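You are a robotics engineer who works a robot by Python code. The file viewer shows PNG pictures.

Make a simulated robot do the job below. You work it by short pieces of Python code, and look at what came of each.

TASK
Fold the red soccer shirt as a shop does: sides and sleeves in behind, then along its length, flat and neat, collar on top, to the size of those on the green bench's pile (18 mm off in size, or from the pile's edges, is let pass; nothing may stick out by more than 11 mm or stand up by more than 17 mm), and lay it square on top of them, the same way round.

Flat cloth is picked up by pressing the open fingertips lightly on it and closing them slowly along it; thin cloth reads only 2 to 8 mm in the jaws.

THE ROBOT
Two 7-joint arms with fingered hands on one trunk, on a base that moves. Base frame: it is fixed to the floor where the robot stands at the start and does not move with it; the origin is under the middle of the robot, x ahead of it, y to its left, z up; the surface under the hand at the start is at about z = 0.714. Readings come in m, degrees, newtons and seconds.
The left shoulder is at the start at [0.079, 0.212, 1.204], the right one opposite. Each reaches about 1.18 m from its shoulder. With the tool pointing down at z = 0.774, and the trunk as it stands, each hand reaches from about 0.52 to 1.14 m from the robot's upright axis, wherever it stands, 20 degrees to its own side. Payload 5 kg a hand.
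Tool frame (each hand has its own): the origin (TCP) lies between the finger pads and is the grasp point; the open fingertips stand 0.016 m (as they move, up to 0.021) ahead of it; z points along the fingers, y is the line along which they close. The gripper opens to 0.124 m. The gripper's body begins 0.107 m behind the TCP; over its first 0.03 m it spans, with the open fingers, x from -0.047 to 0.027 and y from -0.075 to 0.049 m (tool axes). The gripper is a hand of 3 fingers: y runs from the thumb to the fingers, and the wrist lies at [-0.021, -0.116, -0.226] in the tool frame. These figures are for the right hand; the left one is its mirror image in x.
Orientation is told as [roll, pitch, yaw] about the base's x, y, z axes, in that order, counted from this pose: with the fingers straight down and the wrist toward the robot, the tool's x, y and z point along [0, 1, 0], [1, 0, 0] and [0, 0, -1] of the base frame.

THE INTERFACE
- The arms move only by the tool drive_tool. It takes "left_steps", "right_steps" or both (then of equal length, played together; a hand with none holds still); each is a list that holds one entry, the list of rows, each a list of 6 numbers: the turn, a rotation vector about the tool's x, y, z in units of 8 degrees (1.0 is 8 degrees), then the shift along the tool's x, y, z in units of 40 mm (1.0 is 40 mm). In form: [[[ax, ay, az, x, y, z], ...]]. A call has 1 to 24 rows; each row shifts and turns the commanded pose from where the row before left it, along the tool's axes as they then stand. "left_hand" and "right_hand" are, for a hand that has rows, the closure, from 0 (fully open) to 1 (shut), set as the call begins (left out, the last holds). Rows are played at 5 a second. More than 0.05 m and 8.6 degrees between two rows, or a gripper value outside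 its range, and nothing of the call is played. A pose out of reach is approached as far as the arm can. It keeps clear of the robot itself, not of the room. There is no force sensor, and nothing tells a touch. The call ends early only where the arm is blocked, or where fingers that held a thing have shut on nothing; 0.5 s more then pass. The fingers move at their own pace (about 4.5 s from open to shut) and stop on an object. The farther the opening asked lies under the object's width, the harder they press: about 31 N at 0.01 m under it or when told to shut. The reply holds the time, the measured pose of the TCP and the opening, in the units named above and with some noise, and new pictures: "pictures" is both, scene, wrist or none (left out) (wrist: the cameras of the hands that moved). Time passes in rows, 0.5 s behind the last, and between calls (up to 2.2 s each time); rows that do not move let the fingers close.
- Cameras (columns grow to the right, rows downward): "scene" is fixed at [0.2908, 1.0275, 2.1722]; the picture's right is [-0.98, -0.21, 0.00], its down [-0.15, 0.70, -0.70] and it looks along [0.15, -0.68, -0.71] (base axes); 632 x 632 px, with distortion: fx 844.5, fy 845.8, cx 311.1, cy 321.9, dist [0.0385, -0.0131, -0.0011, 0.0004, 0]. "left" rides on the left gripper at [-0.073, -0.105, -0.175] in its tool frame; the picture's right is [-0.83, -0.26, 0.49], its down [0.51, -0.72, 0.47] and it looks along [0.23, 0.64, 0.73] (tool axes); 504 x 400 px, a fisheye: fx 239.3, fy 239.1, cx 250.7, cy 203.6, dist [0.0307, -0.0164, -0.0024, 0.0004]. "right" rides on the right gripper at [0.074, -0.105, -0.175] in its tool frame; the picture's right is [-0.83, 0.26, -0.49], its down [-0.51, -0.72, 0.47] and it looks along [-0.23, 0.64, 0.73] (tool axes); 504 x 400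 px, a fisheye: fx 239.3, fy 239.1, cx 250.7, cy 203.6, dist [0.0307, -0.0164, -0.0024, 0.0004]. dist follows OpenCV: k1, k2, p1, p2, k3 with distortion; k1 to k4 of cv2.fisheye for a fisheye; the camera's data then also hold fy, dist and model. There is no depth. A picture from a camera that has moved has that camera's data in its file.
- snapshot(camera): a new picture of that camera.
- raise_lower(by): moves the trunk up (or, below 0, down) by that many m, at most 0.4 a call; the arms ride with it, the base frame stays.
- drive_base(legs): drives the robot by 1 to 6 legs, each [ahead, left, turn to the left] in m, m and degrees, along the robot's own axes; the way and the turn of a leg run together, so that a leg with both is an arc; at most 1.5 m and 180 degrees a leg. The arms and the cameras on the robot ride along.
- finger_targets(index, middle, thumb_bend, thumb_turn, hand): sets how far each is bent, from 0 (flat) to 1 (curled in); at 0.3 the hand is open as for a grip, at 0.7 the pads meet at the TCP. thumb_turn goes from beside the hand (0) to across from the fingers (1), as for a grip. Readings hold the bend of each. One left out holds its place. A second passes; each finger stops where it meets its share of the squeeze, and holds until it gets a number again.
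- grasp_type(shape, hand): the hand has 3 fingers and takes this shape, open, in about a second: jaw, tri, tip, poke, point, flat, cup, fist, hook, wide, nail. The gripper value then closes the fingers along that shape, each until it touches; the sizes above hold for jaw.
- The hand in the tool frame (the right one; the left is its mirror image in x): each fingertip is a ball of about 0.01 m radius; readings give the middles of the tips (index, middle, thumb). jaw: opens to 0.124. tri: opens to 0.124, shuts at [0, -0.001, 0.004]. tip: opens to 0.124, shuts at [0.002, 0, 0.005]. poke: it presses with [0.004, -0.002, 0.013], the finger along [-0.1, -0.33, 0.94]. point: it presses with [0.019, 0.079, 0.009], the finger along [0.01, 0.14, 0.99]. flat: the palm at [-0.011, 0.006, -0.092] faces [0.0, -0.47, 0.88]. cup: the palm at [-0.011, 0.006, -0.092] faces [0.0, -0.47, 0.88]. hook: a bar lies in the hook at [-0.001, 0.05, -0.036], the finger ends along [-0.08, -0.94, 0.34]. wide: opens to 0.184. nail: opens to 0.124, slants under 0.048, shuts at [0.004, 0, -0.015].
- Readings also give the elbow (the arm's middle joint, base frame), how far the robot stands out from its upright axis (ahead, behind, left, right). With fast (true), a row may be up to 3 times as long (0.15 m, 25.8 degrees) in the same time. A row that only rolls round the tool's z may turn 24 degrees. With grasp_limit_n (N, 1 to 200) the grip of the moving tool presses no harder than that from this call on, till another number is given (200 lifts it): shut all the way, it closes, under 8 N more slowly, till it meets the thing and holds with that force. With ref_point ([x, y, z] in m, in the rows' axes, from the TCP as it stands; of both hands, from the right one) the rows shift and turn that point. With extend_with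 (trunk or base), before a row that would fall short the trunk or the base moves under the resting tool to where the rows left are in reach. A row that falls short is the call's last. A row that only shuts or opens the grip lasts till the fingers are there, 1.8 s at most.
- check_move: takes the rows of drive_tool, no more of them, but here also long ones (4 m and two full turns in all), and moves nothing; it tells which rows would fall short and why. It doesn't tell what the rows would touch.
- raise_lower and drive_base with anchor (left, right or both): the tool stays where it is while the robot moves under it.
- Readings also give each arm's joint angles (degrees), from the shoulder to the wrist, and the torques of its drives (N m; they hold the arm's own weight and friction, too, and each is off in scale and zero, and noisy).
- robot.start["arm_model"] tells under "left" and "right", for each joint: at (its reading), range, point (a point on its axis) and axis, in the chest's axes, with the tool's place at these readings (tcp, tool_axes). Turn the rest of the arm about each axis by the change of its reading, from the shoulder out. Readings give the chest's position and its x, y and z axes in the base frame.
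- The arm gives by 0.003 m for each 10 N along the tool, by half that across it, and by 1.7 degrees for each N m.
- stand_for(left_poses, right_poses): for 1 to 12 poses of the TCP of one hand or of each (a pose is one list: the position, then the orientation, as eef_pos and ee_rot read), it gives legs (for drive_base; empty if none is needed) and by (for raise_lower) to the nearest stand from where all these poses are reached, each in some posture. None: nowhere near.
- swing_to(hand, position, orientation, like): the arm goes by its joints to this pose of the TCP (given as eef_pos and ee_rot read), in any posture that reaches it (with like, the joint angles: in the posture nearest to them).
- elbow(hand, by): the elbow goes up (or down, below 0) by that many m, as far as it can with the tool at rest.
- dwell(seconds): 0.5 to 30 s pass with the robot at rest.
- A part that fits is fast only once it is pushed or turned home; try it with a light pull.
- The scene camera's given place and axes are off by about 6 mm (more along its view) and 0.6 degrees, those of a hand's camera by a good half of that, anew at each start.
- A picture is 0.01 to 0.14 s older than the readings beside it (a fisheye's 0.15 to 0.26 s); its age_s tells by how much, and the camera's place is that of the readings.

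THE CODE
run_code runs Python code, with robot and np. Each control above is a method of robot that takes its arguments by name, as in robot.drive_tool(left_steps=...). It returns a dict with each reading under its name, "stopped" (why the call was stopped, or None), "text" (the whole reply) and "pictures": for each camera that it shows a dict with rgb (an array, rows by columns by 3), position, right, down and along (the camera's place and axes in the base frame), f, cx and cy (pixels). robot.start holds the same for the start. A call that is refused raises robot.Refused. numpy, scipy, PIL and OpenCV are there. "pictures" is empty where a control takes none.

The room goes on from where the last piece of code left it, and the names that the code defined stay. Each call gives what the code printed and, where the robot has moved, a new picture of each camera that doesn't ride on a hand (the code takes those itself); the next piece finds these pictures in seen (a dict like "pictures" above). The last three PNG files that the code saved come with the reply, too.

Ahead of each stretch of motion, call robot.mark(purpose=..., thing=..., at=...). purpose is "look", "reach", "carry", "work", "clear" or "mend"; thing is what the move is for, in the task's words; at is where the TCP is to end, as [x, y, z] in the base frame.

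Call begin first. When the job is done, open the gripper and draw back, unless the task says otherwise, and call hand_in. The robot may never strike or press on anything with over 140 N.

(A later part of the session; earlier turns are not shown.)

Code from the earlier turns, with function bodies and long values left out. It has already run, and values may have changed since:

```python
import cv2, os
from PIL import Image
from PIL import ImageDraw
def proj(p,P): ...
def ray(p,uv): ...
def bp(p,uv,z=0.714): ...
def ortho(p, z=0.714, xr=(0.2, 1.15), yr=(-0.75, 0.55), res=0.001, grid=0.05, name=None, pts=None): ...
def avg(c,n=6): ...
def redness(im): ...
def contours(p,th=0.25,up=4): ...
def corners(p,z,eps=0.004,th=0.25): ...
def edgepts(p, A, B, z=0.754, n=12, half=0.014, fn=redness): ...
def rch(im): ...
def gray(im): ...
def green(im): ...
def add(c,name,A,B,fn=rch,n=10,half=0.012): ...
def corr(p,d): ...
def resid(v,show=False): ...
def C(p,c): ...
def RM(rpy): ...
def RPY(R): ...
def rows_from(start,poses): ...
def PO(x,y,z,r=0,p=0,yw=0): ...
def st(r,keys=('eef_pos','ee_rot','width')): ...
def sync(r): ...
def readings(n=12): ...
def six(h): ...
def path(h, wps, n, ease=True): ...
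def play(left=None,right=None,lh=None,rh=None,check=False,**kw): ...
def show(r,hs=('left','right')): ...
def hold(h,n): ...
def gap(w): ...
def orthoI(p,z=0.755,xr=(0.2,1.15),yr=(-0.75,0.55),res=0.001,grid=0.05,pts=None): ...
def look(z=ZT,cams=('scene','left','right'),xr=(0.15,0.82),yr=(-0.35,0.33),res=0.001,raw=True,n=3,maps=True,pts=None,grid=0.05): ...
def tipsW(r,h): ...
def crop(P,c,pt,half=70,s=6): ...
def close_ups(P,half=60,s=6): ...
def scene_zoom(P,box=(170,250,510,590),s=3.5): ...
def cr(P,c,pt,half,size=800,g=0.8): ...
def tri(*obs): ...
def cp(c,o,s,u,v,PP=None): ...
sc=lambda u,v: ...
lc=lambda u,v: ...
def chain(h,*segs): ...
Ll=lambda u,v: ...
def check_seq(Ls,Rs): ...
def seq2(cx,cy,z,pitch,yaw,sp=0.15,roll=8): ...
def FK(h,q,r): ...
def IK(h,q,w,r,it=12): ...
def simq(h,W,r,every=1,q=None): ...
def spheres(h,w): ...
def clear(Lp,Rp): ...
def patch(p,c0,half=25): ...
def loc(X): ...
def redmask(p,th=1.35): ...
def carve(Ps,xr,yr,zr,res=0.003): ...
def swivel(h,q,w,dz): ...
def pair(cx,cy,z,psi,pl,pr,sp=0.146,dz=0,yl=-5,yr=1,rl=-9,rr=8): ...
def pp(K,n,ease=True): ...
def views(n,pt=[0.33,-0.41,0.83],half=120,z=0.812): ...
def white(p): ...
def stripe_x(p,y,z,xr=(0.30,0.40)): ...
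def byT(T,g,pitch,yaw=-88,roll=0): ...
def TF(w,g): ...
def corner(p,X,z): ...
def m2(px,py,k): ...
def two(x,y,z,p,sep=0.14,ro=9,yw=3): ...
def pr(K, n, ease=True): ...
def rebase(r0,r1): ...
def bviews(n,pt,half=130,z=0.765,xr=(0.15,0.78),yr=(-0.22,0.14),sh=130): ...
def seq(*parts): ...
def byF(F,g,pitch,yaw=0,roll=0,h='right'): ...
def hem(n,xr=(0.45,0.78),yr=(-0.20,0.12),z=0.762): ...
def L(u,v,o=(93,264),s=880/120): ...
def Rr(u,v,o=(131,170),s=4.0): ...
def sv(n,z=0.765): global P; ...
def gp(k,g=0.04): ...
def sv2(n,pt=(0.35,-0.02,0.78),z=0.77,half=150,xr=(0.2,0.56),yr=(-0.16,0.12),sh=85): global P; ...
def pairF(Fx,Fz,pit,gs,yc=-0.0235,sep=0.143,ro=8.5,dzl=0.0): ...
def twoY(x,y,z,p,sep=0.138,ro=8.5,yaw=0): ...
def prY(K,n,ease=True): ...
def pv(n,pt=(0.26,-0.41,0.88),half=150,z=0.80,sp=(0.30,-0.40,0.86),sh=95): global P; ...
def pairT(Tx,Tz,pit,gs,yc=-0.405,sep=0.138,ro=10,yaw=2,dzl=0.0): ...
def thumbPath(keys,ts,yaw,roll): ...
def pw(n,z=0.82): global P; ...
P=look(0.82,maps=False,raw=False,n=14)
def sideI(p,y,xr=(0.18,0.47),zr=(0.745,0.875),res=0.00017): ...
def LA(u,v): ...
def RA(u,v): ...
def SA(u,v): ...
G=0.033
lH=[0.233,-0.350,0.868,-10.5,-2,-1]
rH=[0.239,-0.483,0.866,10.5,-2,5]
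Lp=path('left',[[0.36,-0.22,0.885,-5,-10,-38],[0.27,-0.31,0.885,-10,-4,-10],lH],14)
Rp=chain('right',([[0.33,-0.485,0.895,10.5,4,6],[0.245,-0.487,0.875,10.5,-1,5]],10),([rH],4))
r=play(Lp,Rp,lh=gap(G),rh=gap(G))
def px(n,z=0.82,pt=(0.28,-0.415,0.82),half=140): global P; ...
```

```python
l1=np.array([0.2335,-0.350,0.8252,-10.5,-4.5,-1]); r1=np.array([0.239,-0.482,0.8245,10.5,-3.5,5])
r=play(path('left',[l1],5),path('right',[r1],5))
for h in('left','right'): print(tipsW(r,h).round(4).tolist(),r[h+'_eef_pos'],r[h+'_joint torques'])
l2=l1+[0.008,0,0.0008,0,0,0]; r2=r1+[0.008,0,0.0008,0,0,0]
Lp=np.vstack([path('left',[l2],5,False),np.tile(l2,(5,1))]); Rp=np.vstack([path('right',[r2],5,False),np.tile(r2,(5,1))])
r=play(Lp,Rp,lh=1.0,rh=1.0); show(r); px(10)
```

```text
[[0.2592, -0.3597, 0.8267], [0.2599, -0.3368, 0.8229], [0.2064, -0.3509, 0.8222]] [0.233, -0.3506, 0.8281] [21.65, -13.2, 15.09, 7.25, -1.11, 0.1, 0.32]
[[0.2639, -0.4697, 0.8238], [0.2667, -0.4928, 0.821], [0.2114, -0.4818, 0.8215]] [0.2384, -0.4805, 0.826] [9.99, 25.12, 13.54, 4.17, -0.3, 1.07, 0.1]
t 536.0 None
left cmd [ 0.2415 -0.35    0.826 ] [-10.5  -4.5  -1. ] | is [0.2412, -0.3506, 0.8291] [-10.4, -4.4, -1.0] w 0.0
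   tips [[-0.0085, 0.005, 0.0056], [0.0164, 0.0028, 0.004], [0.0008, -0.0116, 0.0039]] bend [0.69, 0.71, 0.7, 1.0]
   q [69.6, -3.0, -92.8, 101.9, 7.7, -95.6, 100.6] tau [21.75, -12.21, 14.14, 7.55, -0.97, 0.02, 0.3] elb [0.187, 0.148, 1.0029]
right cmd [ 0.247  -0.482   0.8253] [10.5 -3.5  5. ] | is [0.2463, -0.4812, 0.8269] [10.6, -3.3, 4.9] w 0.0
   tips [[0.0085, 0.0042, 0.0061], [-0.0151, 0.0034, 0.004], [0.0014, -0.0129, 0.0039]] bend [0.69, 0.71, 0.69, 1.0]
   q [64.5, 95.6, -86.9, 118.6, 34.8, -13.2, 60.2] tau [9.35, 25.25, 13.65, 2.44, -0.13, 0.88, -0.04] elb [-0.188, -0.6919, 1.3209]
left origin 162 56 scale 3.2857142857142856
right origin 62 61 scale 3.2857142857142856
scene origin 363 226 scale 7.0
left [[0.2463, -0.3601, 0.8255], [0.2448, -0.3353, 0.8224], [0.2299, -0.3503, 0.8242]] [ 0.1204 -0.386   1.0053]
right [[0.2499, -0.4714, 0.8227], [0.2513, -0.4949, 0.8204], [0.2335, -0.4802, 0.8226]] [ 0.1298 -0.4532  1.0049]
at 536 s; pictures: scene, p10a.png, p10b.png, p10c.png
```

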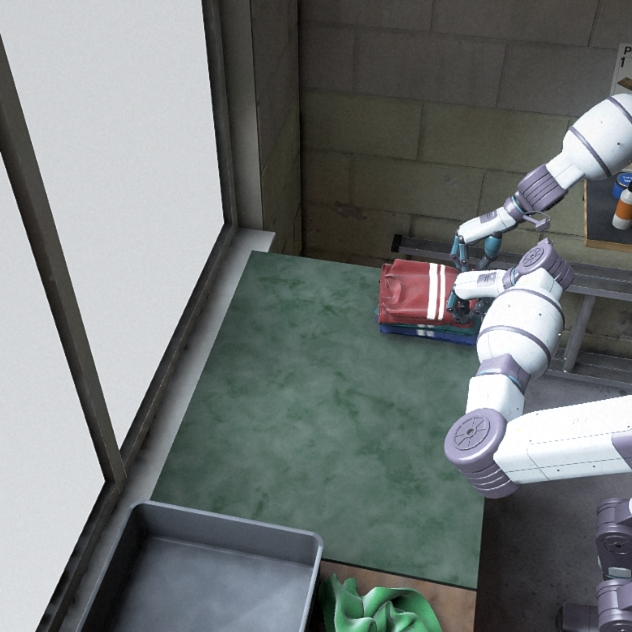

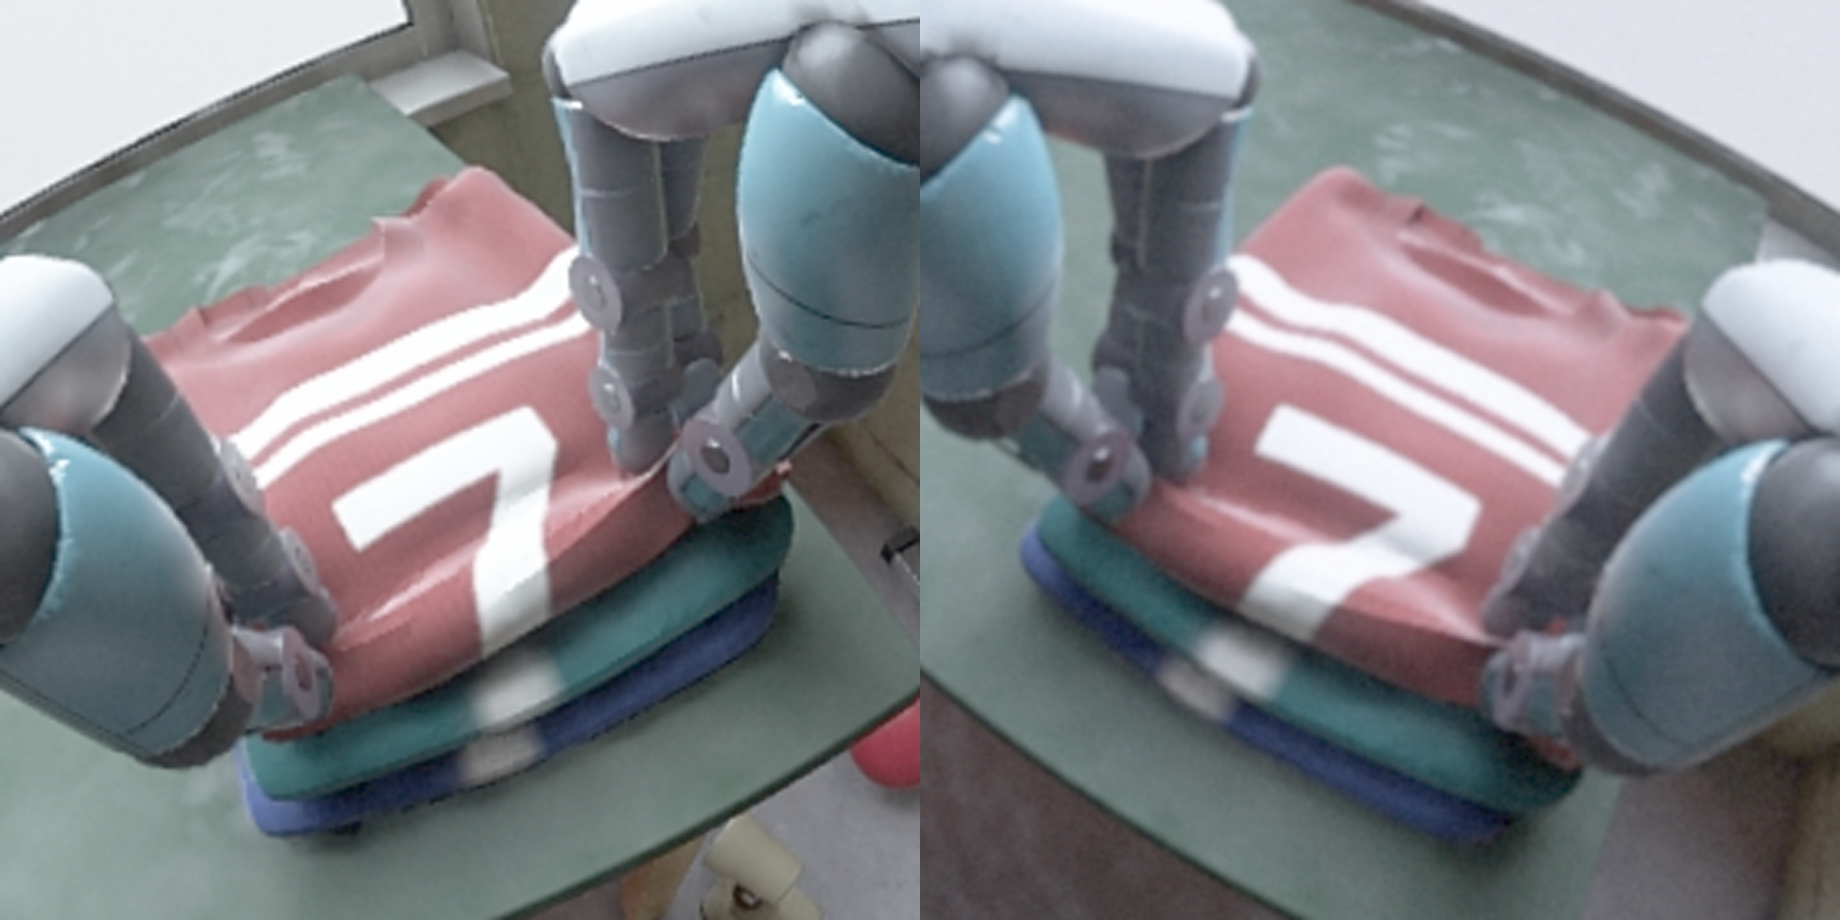

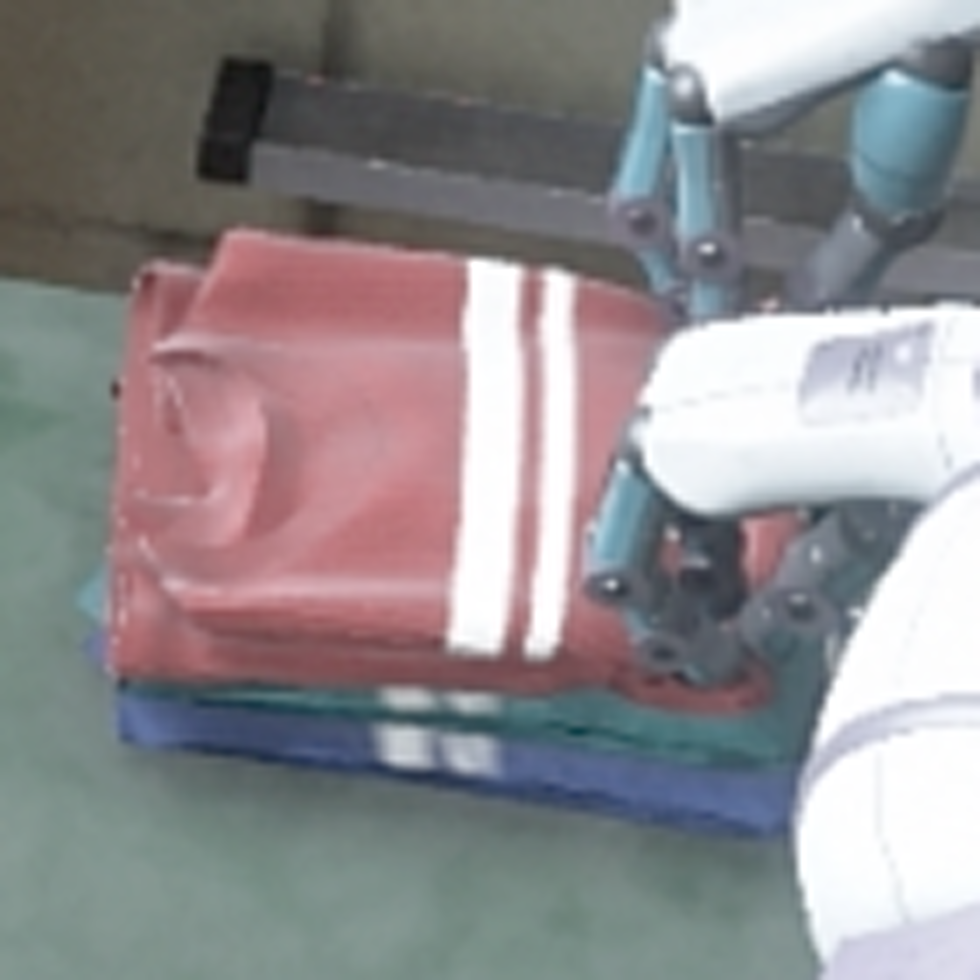

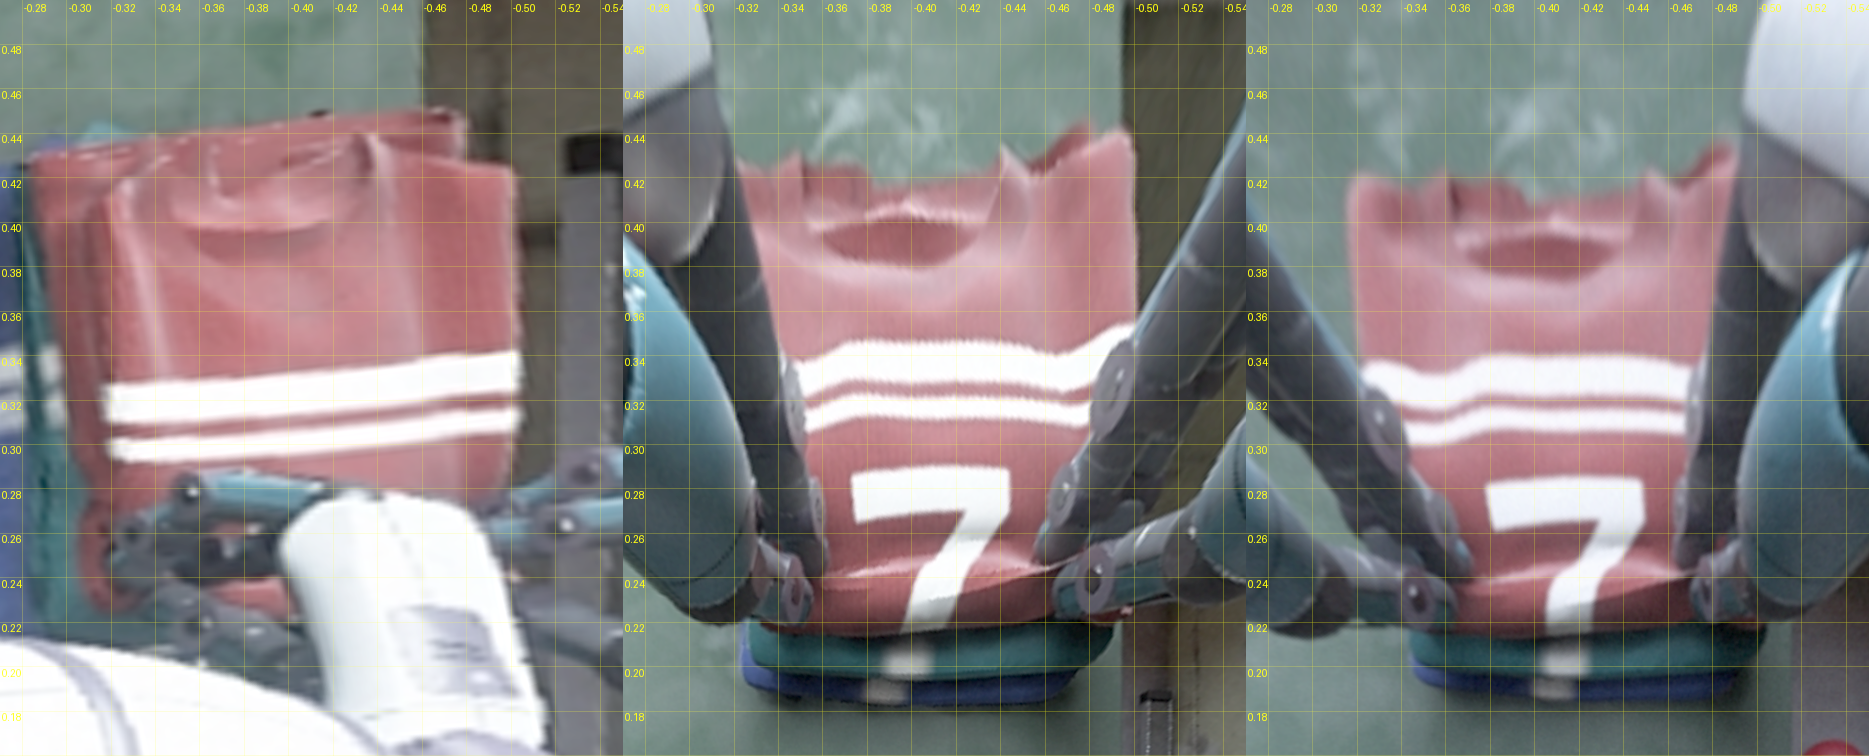

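```python
print(six('left'),six('right'))
```

```text
[  0.2415  -0.35     0.826  -10.5     -4.5     -1.    ] [ 0.247  -0.482   0.8253 10.5    -3.5     5.    ]
at 536 s; pictures: none, as the robot has not moved
```

```python
px(11)
show(r)
```

```text
left origin 162 56 scale 3.2857142857142856
right origin 62 61 scale 3.2857142857142856
scene origin 363 226 scale 7.0
left [[0.2463, -0.3601, 0.8255], [0.2448, -0.3353, 0.8224], [0.2299, -0.3503, 0.8242]] [ 0.1204 -0.386   1.0053]
right [[0.2499, -0.4714, 0.8227], [0.2513, -0.4949, 0.8204], [0.2335, -0.4802, 0.8226]] [ 0.1298 -0.4532  1.0049]
t 536.0 None
left cmd [ 0.2415 -0.35    0.826 ] [-10.5  -4.5  -1. ] | is [0.2412, -0.3506, 0.8291] [-10.4, -4.4, -1.0] w 0.0
   tips [[-0.0085, 0.005, 0.0056], [0.0164, 0.0028, 0.004], [0.0008, -0.0116, 0.0039]] bend [0.69, 0.71, 0.7, 1.0]
   q [69.6, -3.0, -92.8, 101.9, 7.7, -95.6, 100.6] tau [21.75, -12.21, 14.14, 7.55, -0.97, 0.02, 0.3] elb [0.187, 0.148, 1.0029]
right cmd [ 0.247  -0.482   0.8253] [10.5 -3.5  5. ] | is [0.2463, -0.4812, 0.8269] [10.6, -3.3, 4.9] w 0.0
   tips [[0.0085, 0.0042, 0.0061], [-0.0151, 0.0034, 0.004], [0.0014, -0.0129, 0.0039]] bend [0.69, 0.71, 0.69, 1.0]
   q [64.5, 95.6, -86.9, 118.6, 34.8, -13.2, 60.2] tau [9.35, 25.25, 13.65, 2.44, -0.13, 0.88, -0.04] elb [-0.188, -0.6919, 1.3209]
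at 536 s; pictures: p11a.png, p11b.png, p11c.png
```

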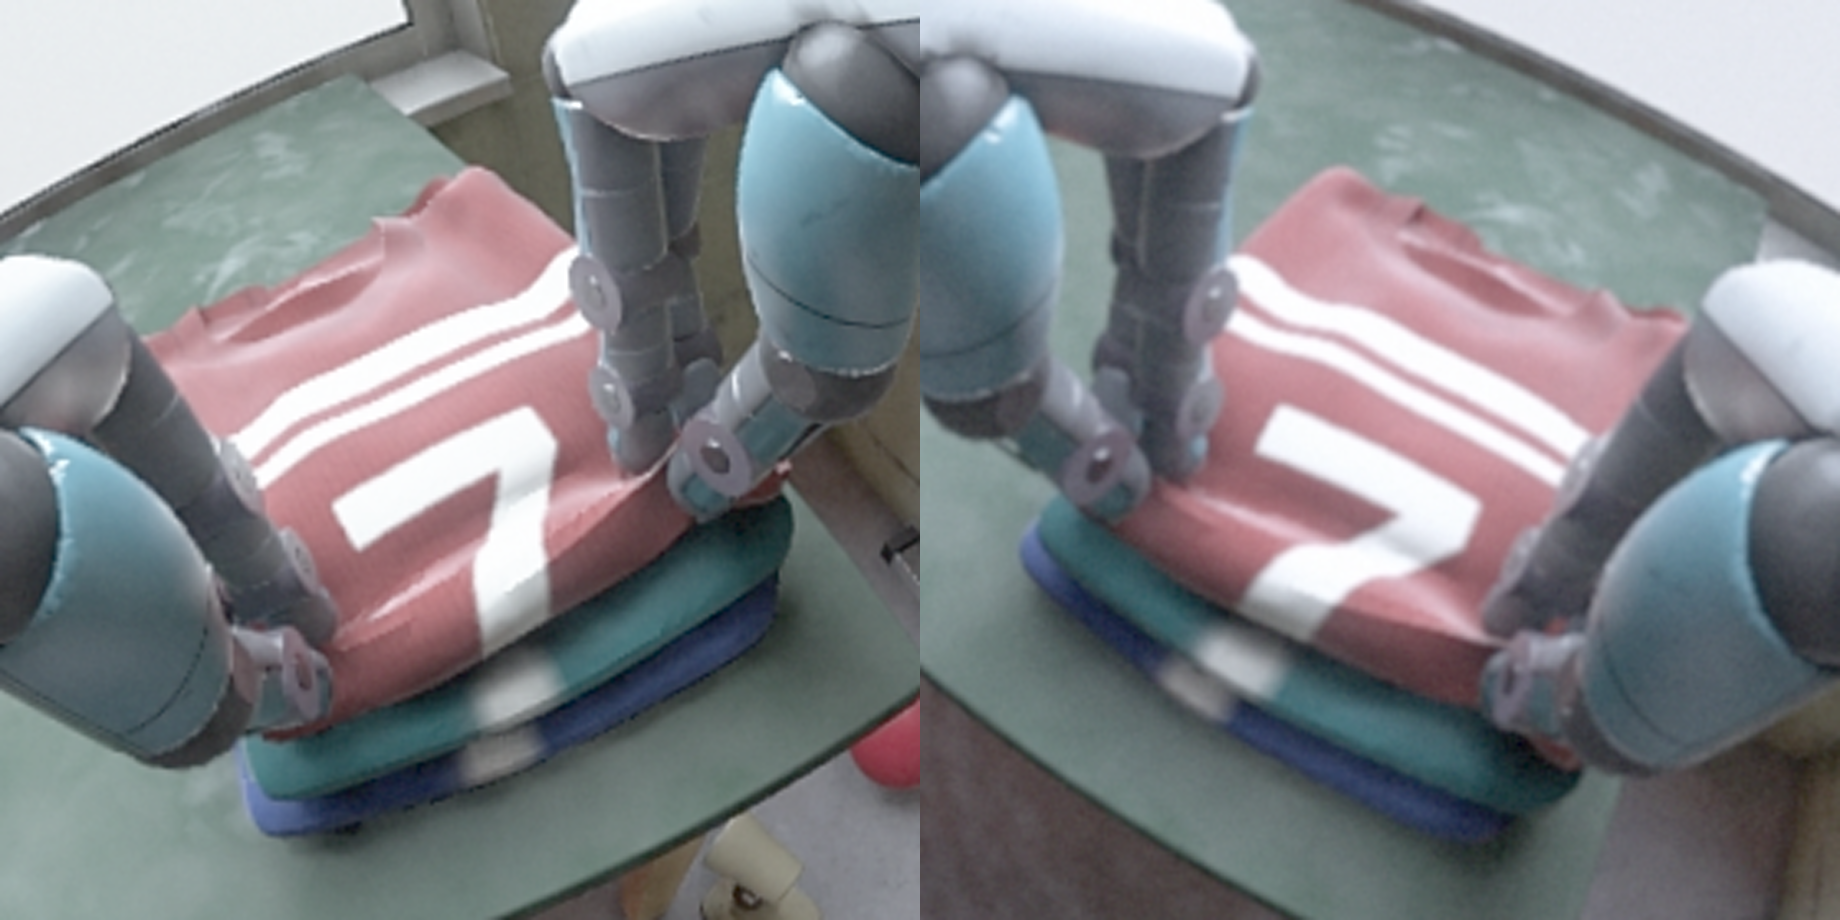

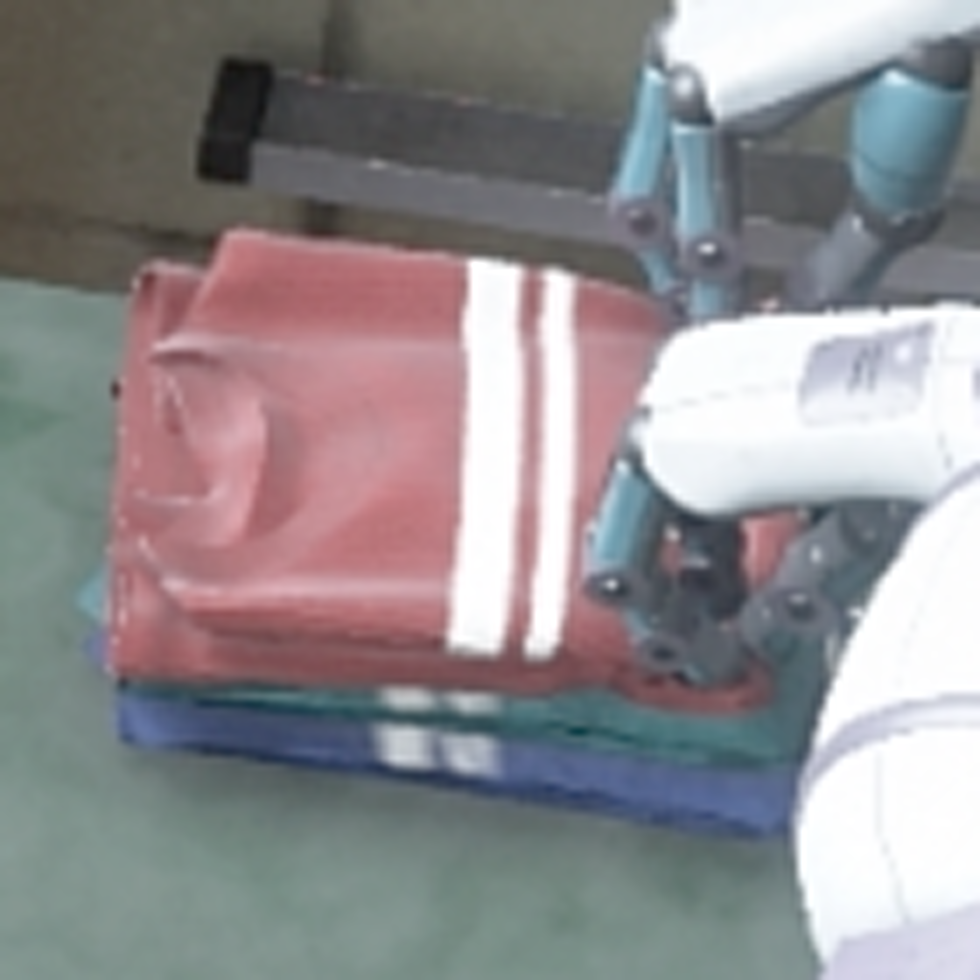

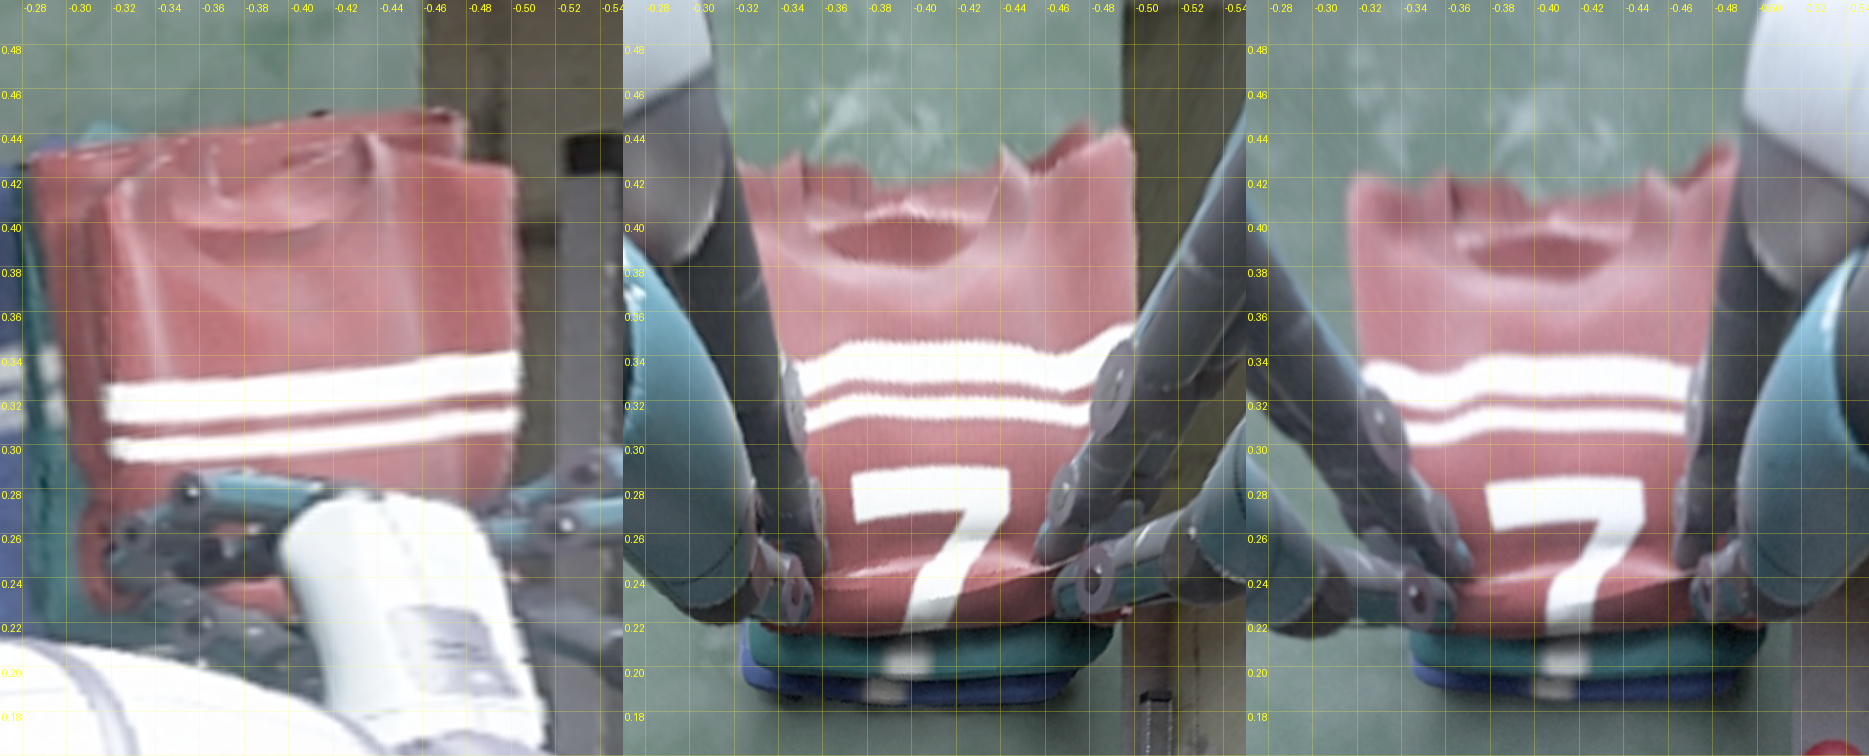

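```python
robot.mark(purpose='mend',thing='ruck in the lower half of the red shirt',at=[0.222,-0.35,0.85])
L=path('left',[(0.237,-0.3495,0.843,-10.5,-4.5,-1),(0.2235,-0.349,0.850,-10.5,-4.5,-1)],8)
R=path('right',[(0.2415,-0.4825,0.8425,10.5,-3.5,5),(0.226,-0.483,0.8495,10.5,-3.5,5)],8)
play(L,R,check=True); print(clear(L,R))
r=play(L,R); show(r)
px(12)
```

```text
left_steps max step 0.005 0.0
right_steps max step 0.005 0.0
['every row is in reach']
[np.float64(0.019), np.float64(0.019), np.float64(0.02), np.float64(0.02), np.float64(0.02), np.float64(0.02), np.float64(0.021), np.float64(0.021)]
t 538.1 None
left cmd [ 0.2235 -0.349   0.85  ] [-10.5  -4.5  -1. ] | is [0.2234, -0.3497, 0.8519] [-10.4, -4.4, -1.0] w 0.0
   tips [[-0.0085, 0.005, 0.0056], [0.0164, 0.0028, 0.004], [0.0008, -0.0116, 0.0039]] bend [0.69, 0.71, 0.7, 1.0]
   q [69.8, -3.6, -92.4, 104.9, 8.2, -99.2, 100.9] tau [21.78, -13.58, 16.86, 6.65, -1.15, 0.05, 0.24] elb [0.188, 0.1441, 1.0071]
right cmd [ 0.226  -0.483   0.8495] [10.5 -3.5  5. ] | is [0.2258, -0.4819, 0.8508] [10.6, -3.3, 4.9] w 0.0
   tips [[0.008, 0.0064, 0.0062], [-0.0154, 0.0029, 0.0035], [0.0014, -0.0129, 0.0039]] bend [0.69, 0.71, 0.69, 1.0]
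   q [64.1, 99.4, -86.3, 122.0, 36.2, -13.1, 59.1] tau [8.62, 25.65, 14.83, 2.72, -0.19, 1.07, 0.03] elb [-0.2099, -0.69, 1.345]
left origin 161 58 scale 3.2857142857142856
right origin 65 63 scale 3.2857142857142856
scene origin 363 226 scale 7.0
left [[0.2285, -0.3592, 0.8483], [0.227, -0.3344, 0.8452], [0.2121, -0.3494, 0.847]] [ 0.1026 -0.3849  1.0279]
right [[0.2317, -0.4724, 0.8466], [0.2303, -0.4961, 0.8447], [0.213, -0.4809, 0.8465]] [ 0.1094 -0.4536  1.0289]
at 538 s; pictures: scene, p12a.png, p12b.png, p12c.png
```

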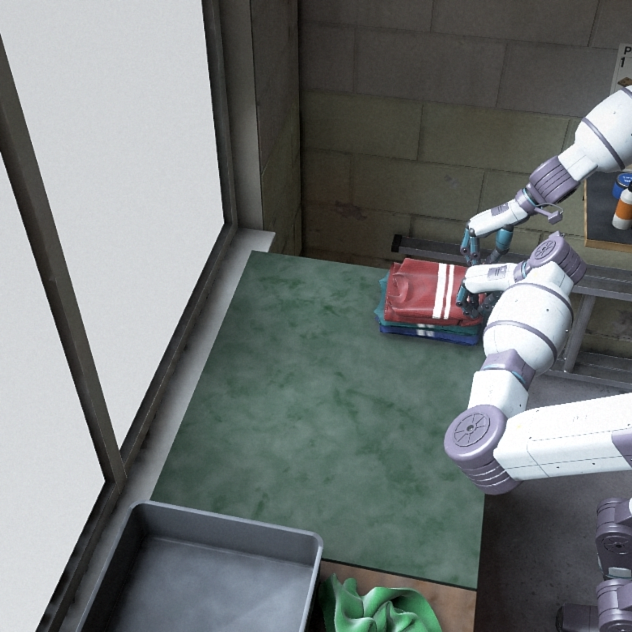

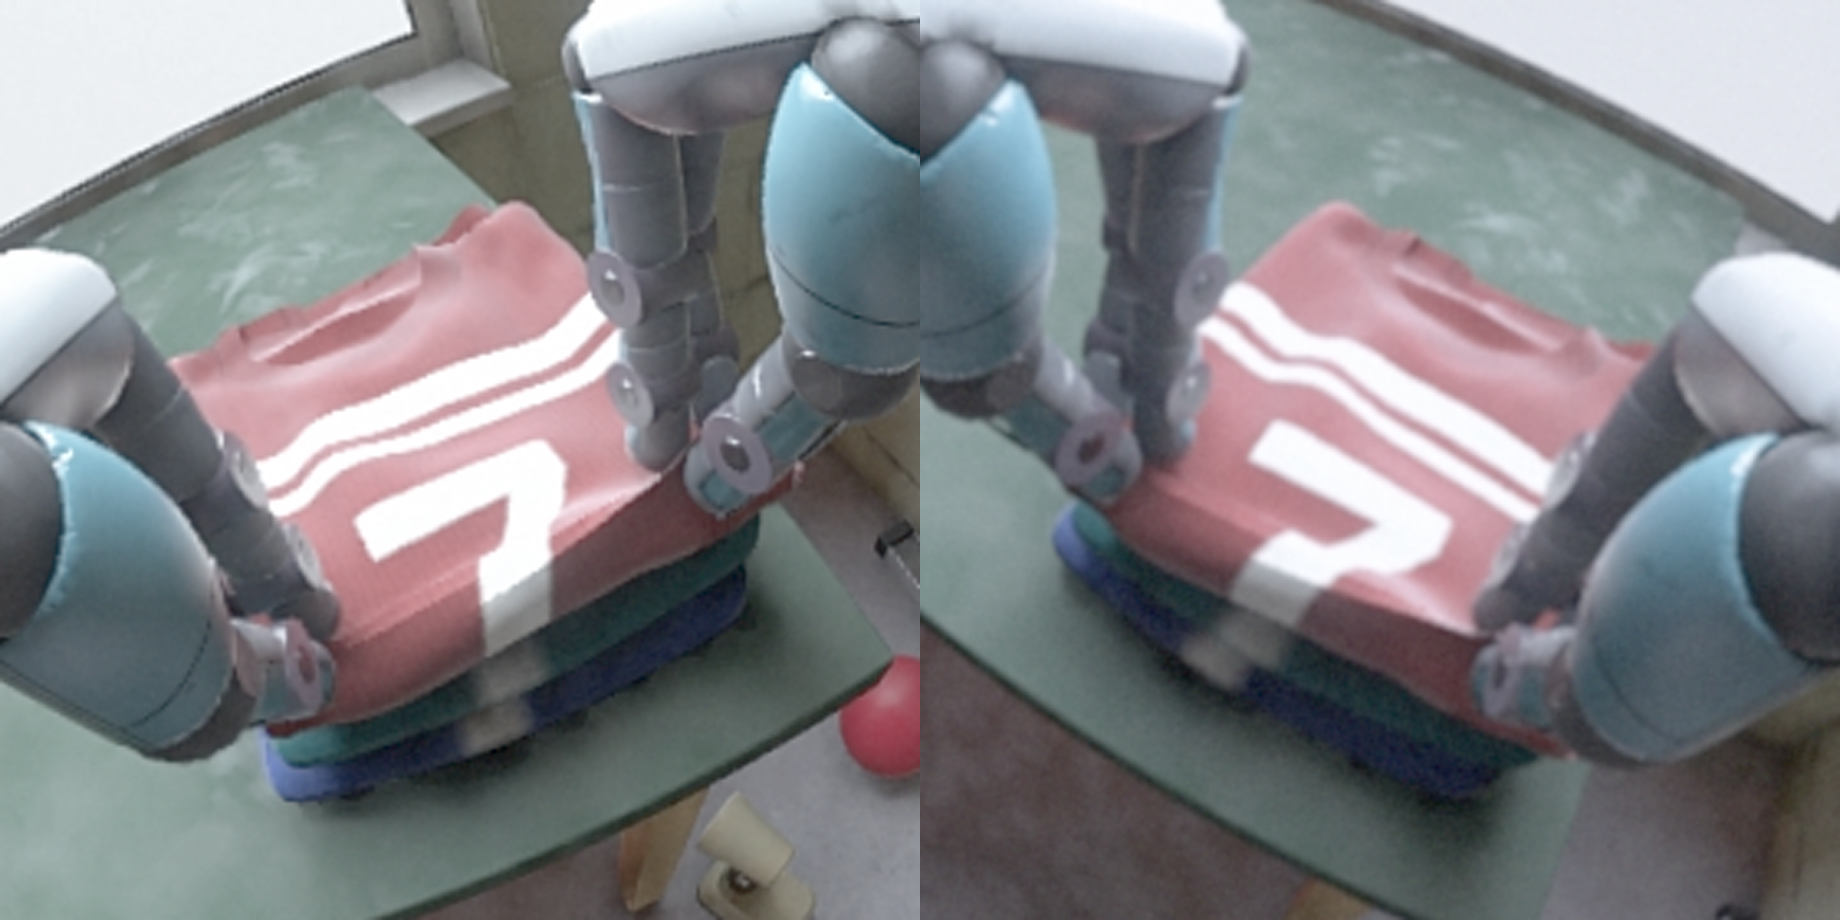

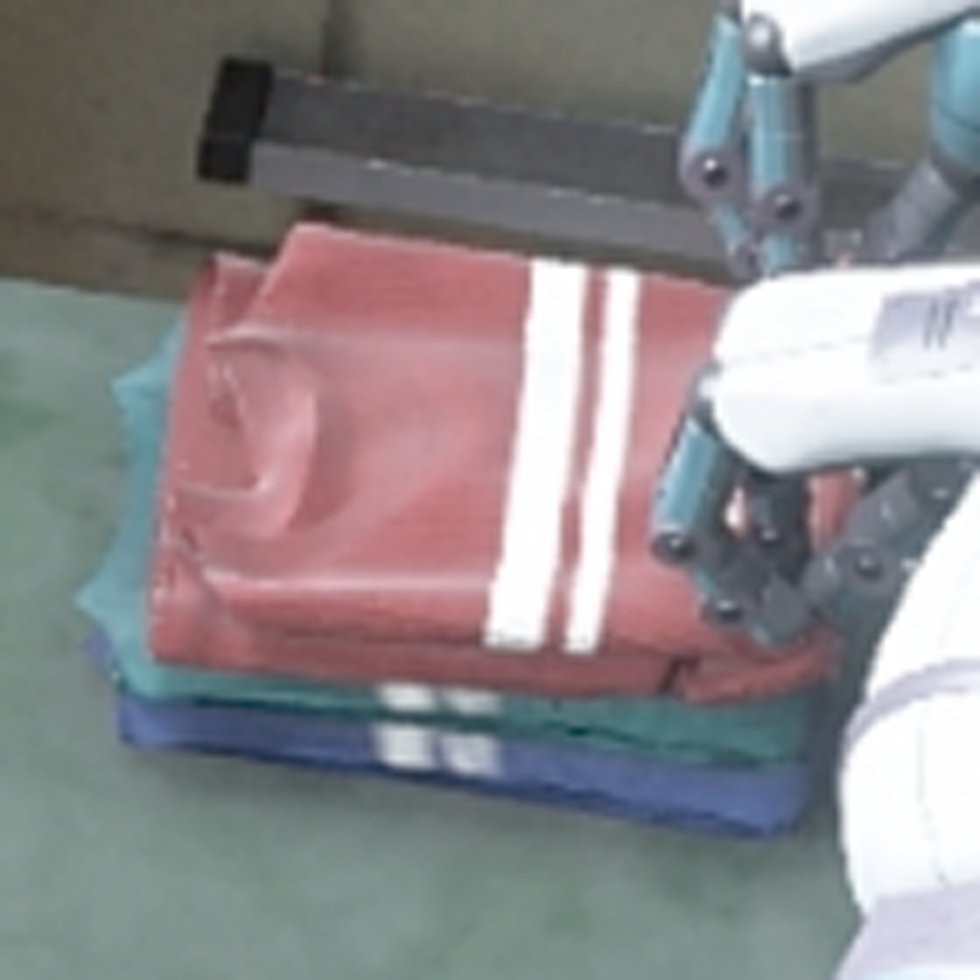

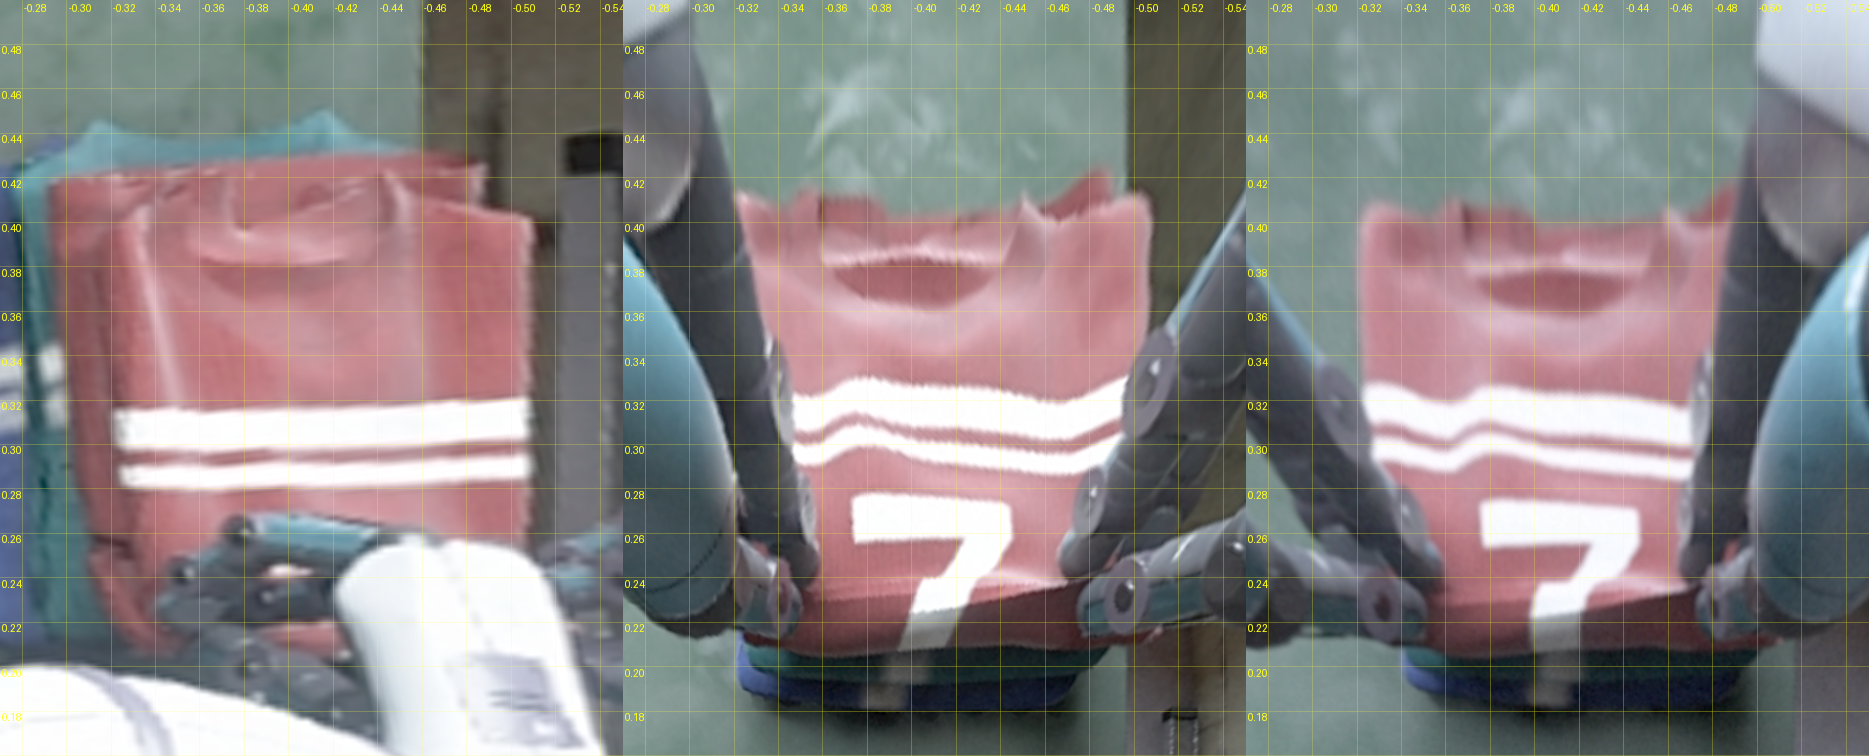

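```python
P=look(0.82,maps=False,raw=False,n=8)
Image.fromarray(cr(P,'scene',[0.27,-0.33,0.81],36,1080,0.6)).save('p13b.png')
Image.fromarray(sideI(P['scene'],-0.315)).save('p13c.png')
Image.fromarray(np.hstack([cr(P,'left',[0.22,-0.34,0.82],70,900,0.55),cr(P,'right',[0.22,-0.49,0.82],70,900,0.55)])).save('p13a.png')
```

```text
scene origin 416 285 scale 15.0
left origin 185 199 scale 6.428571428571429
right origin 177 207 scale 6.428571428571429
at 538 s; pictures: p13b.png, p13c.png, p13a.png
```

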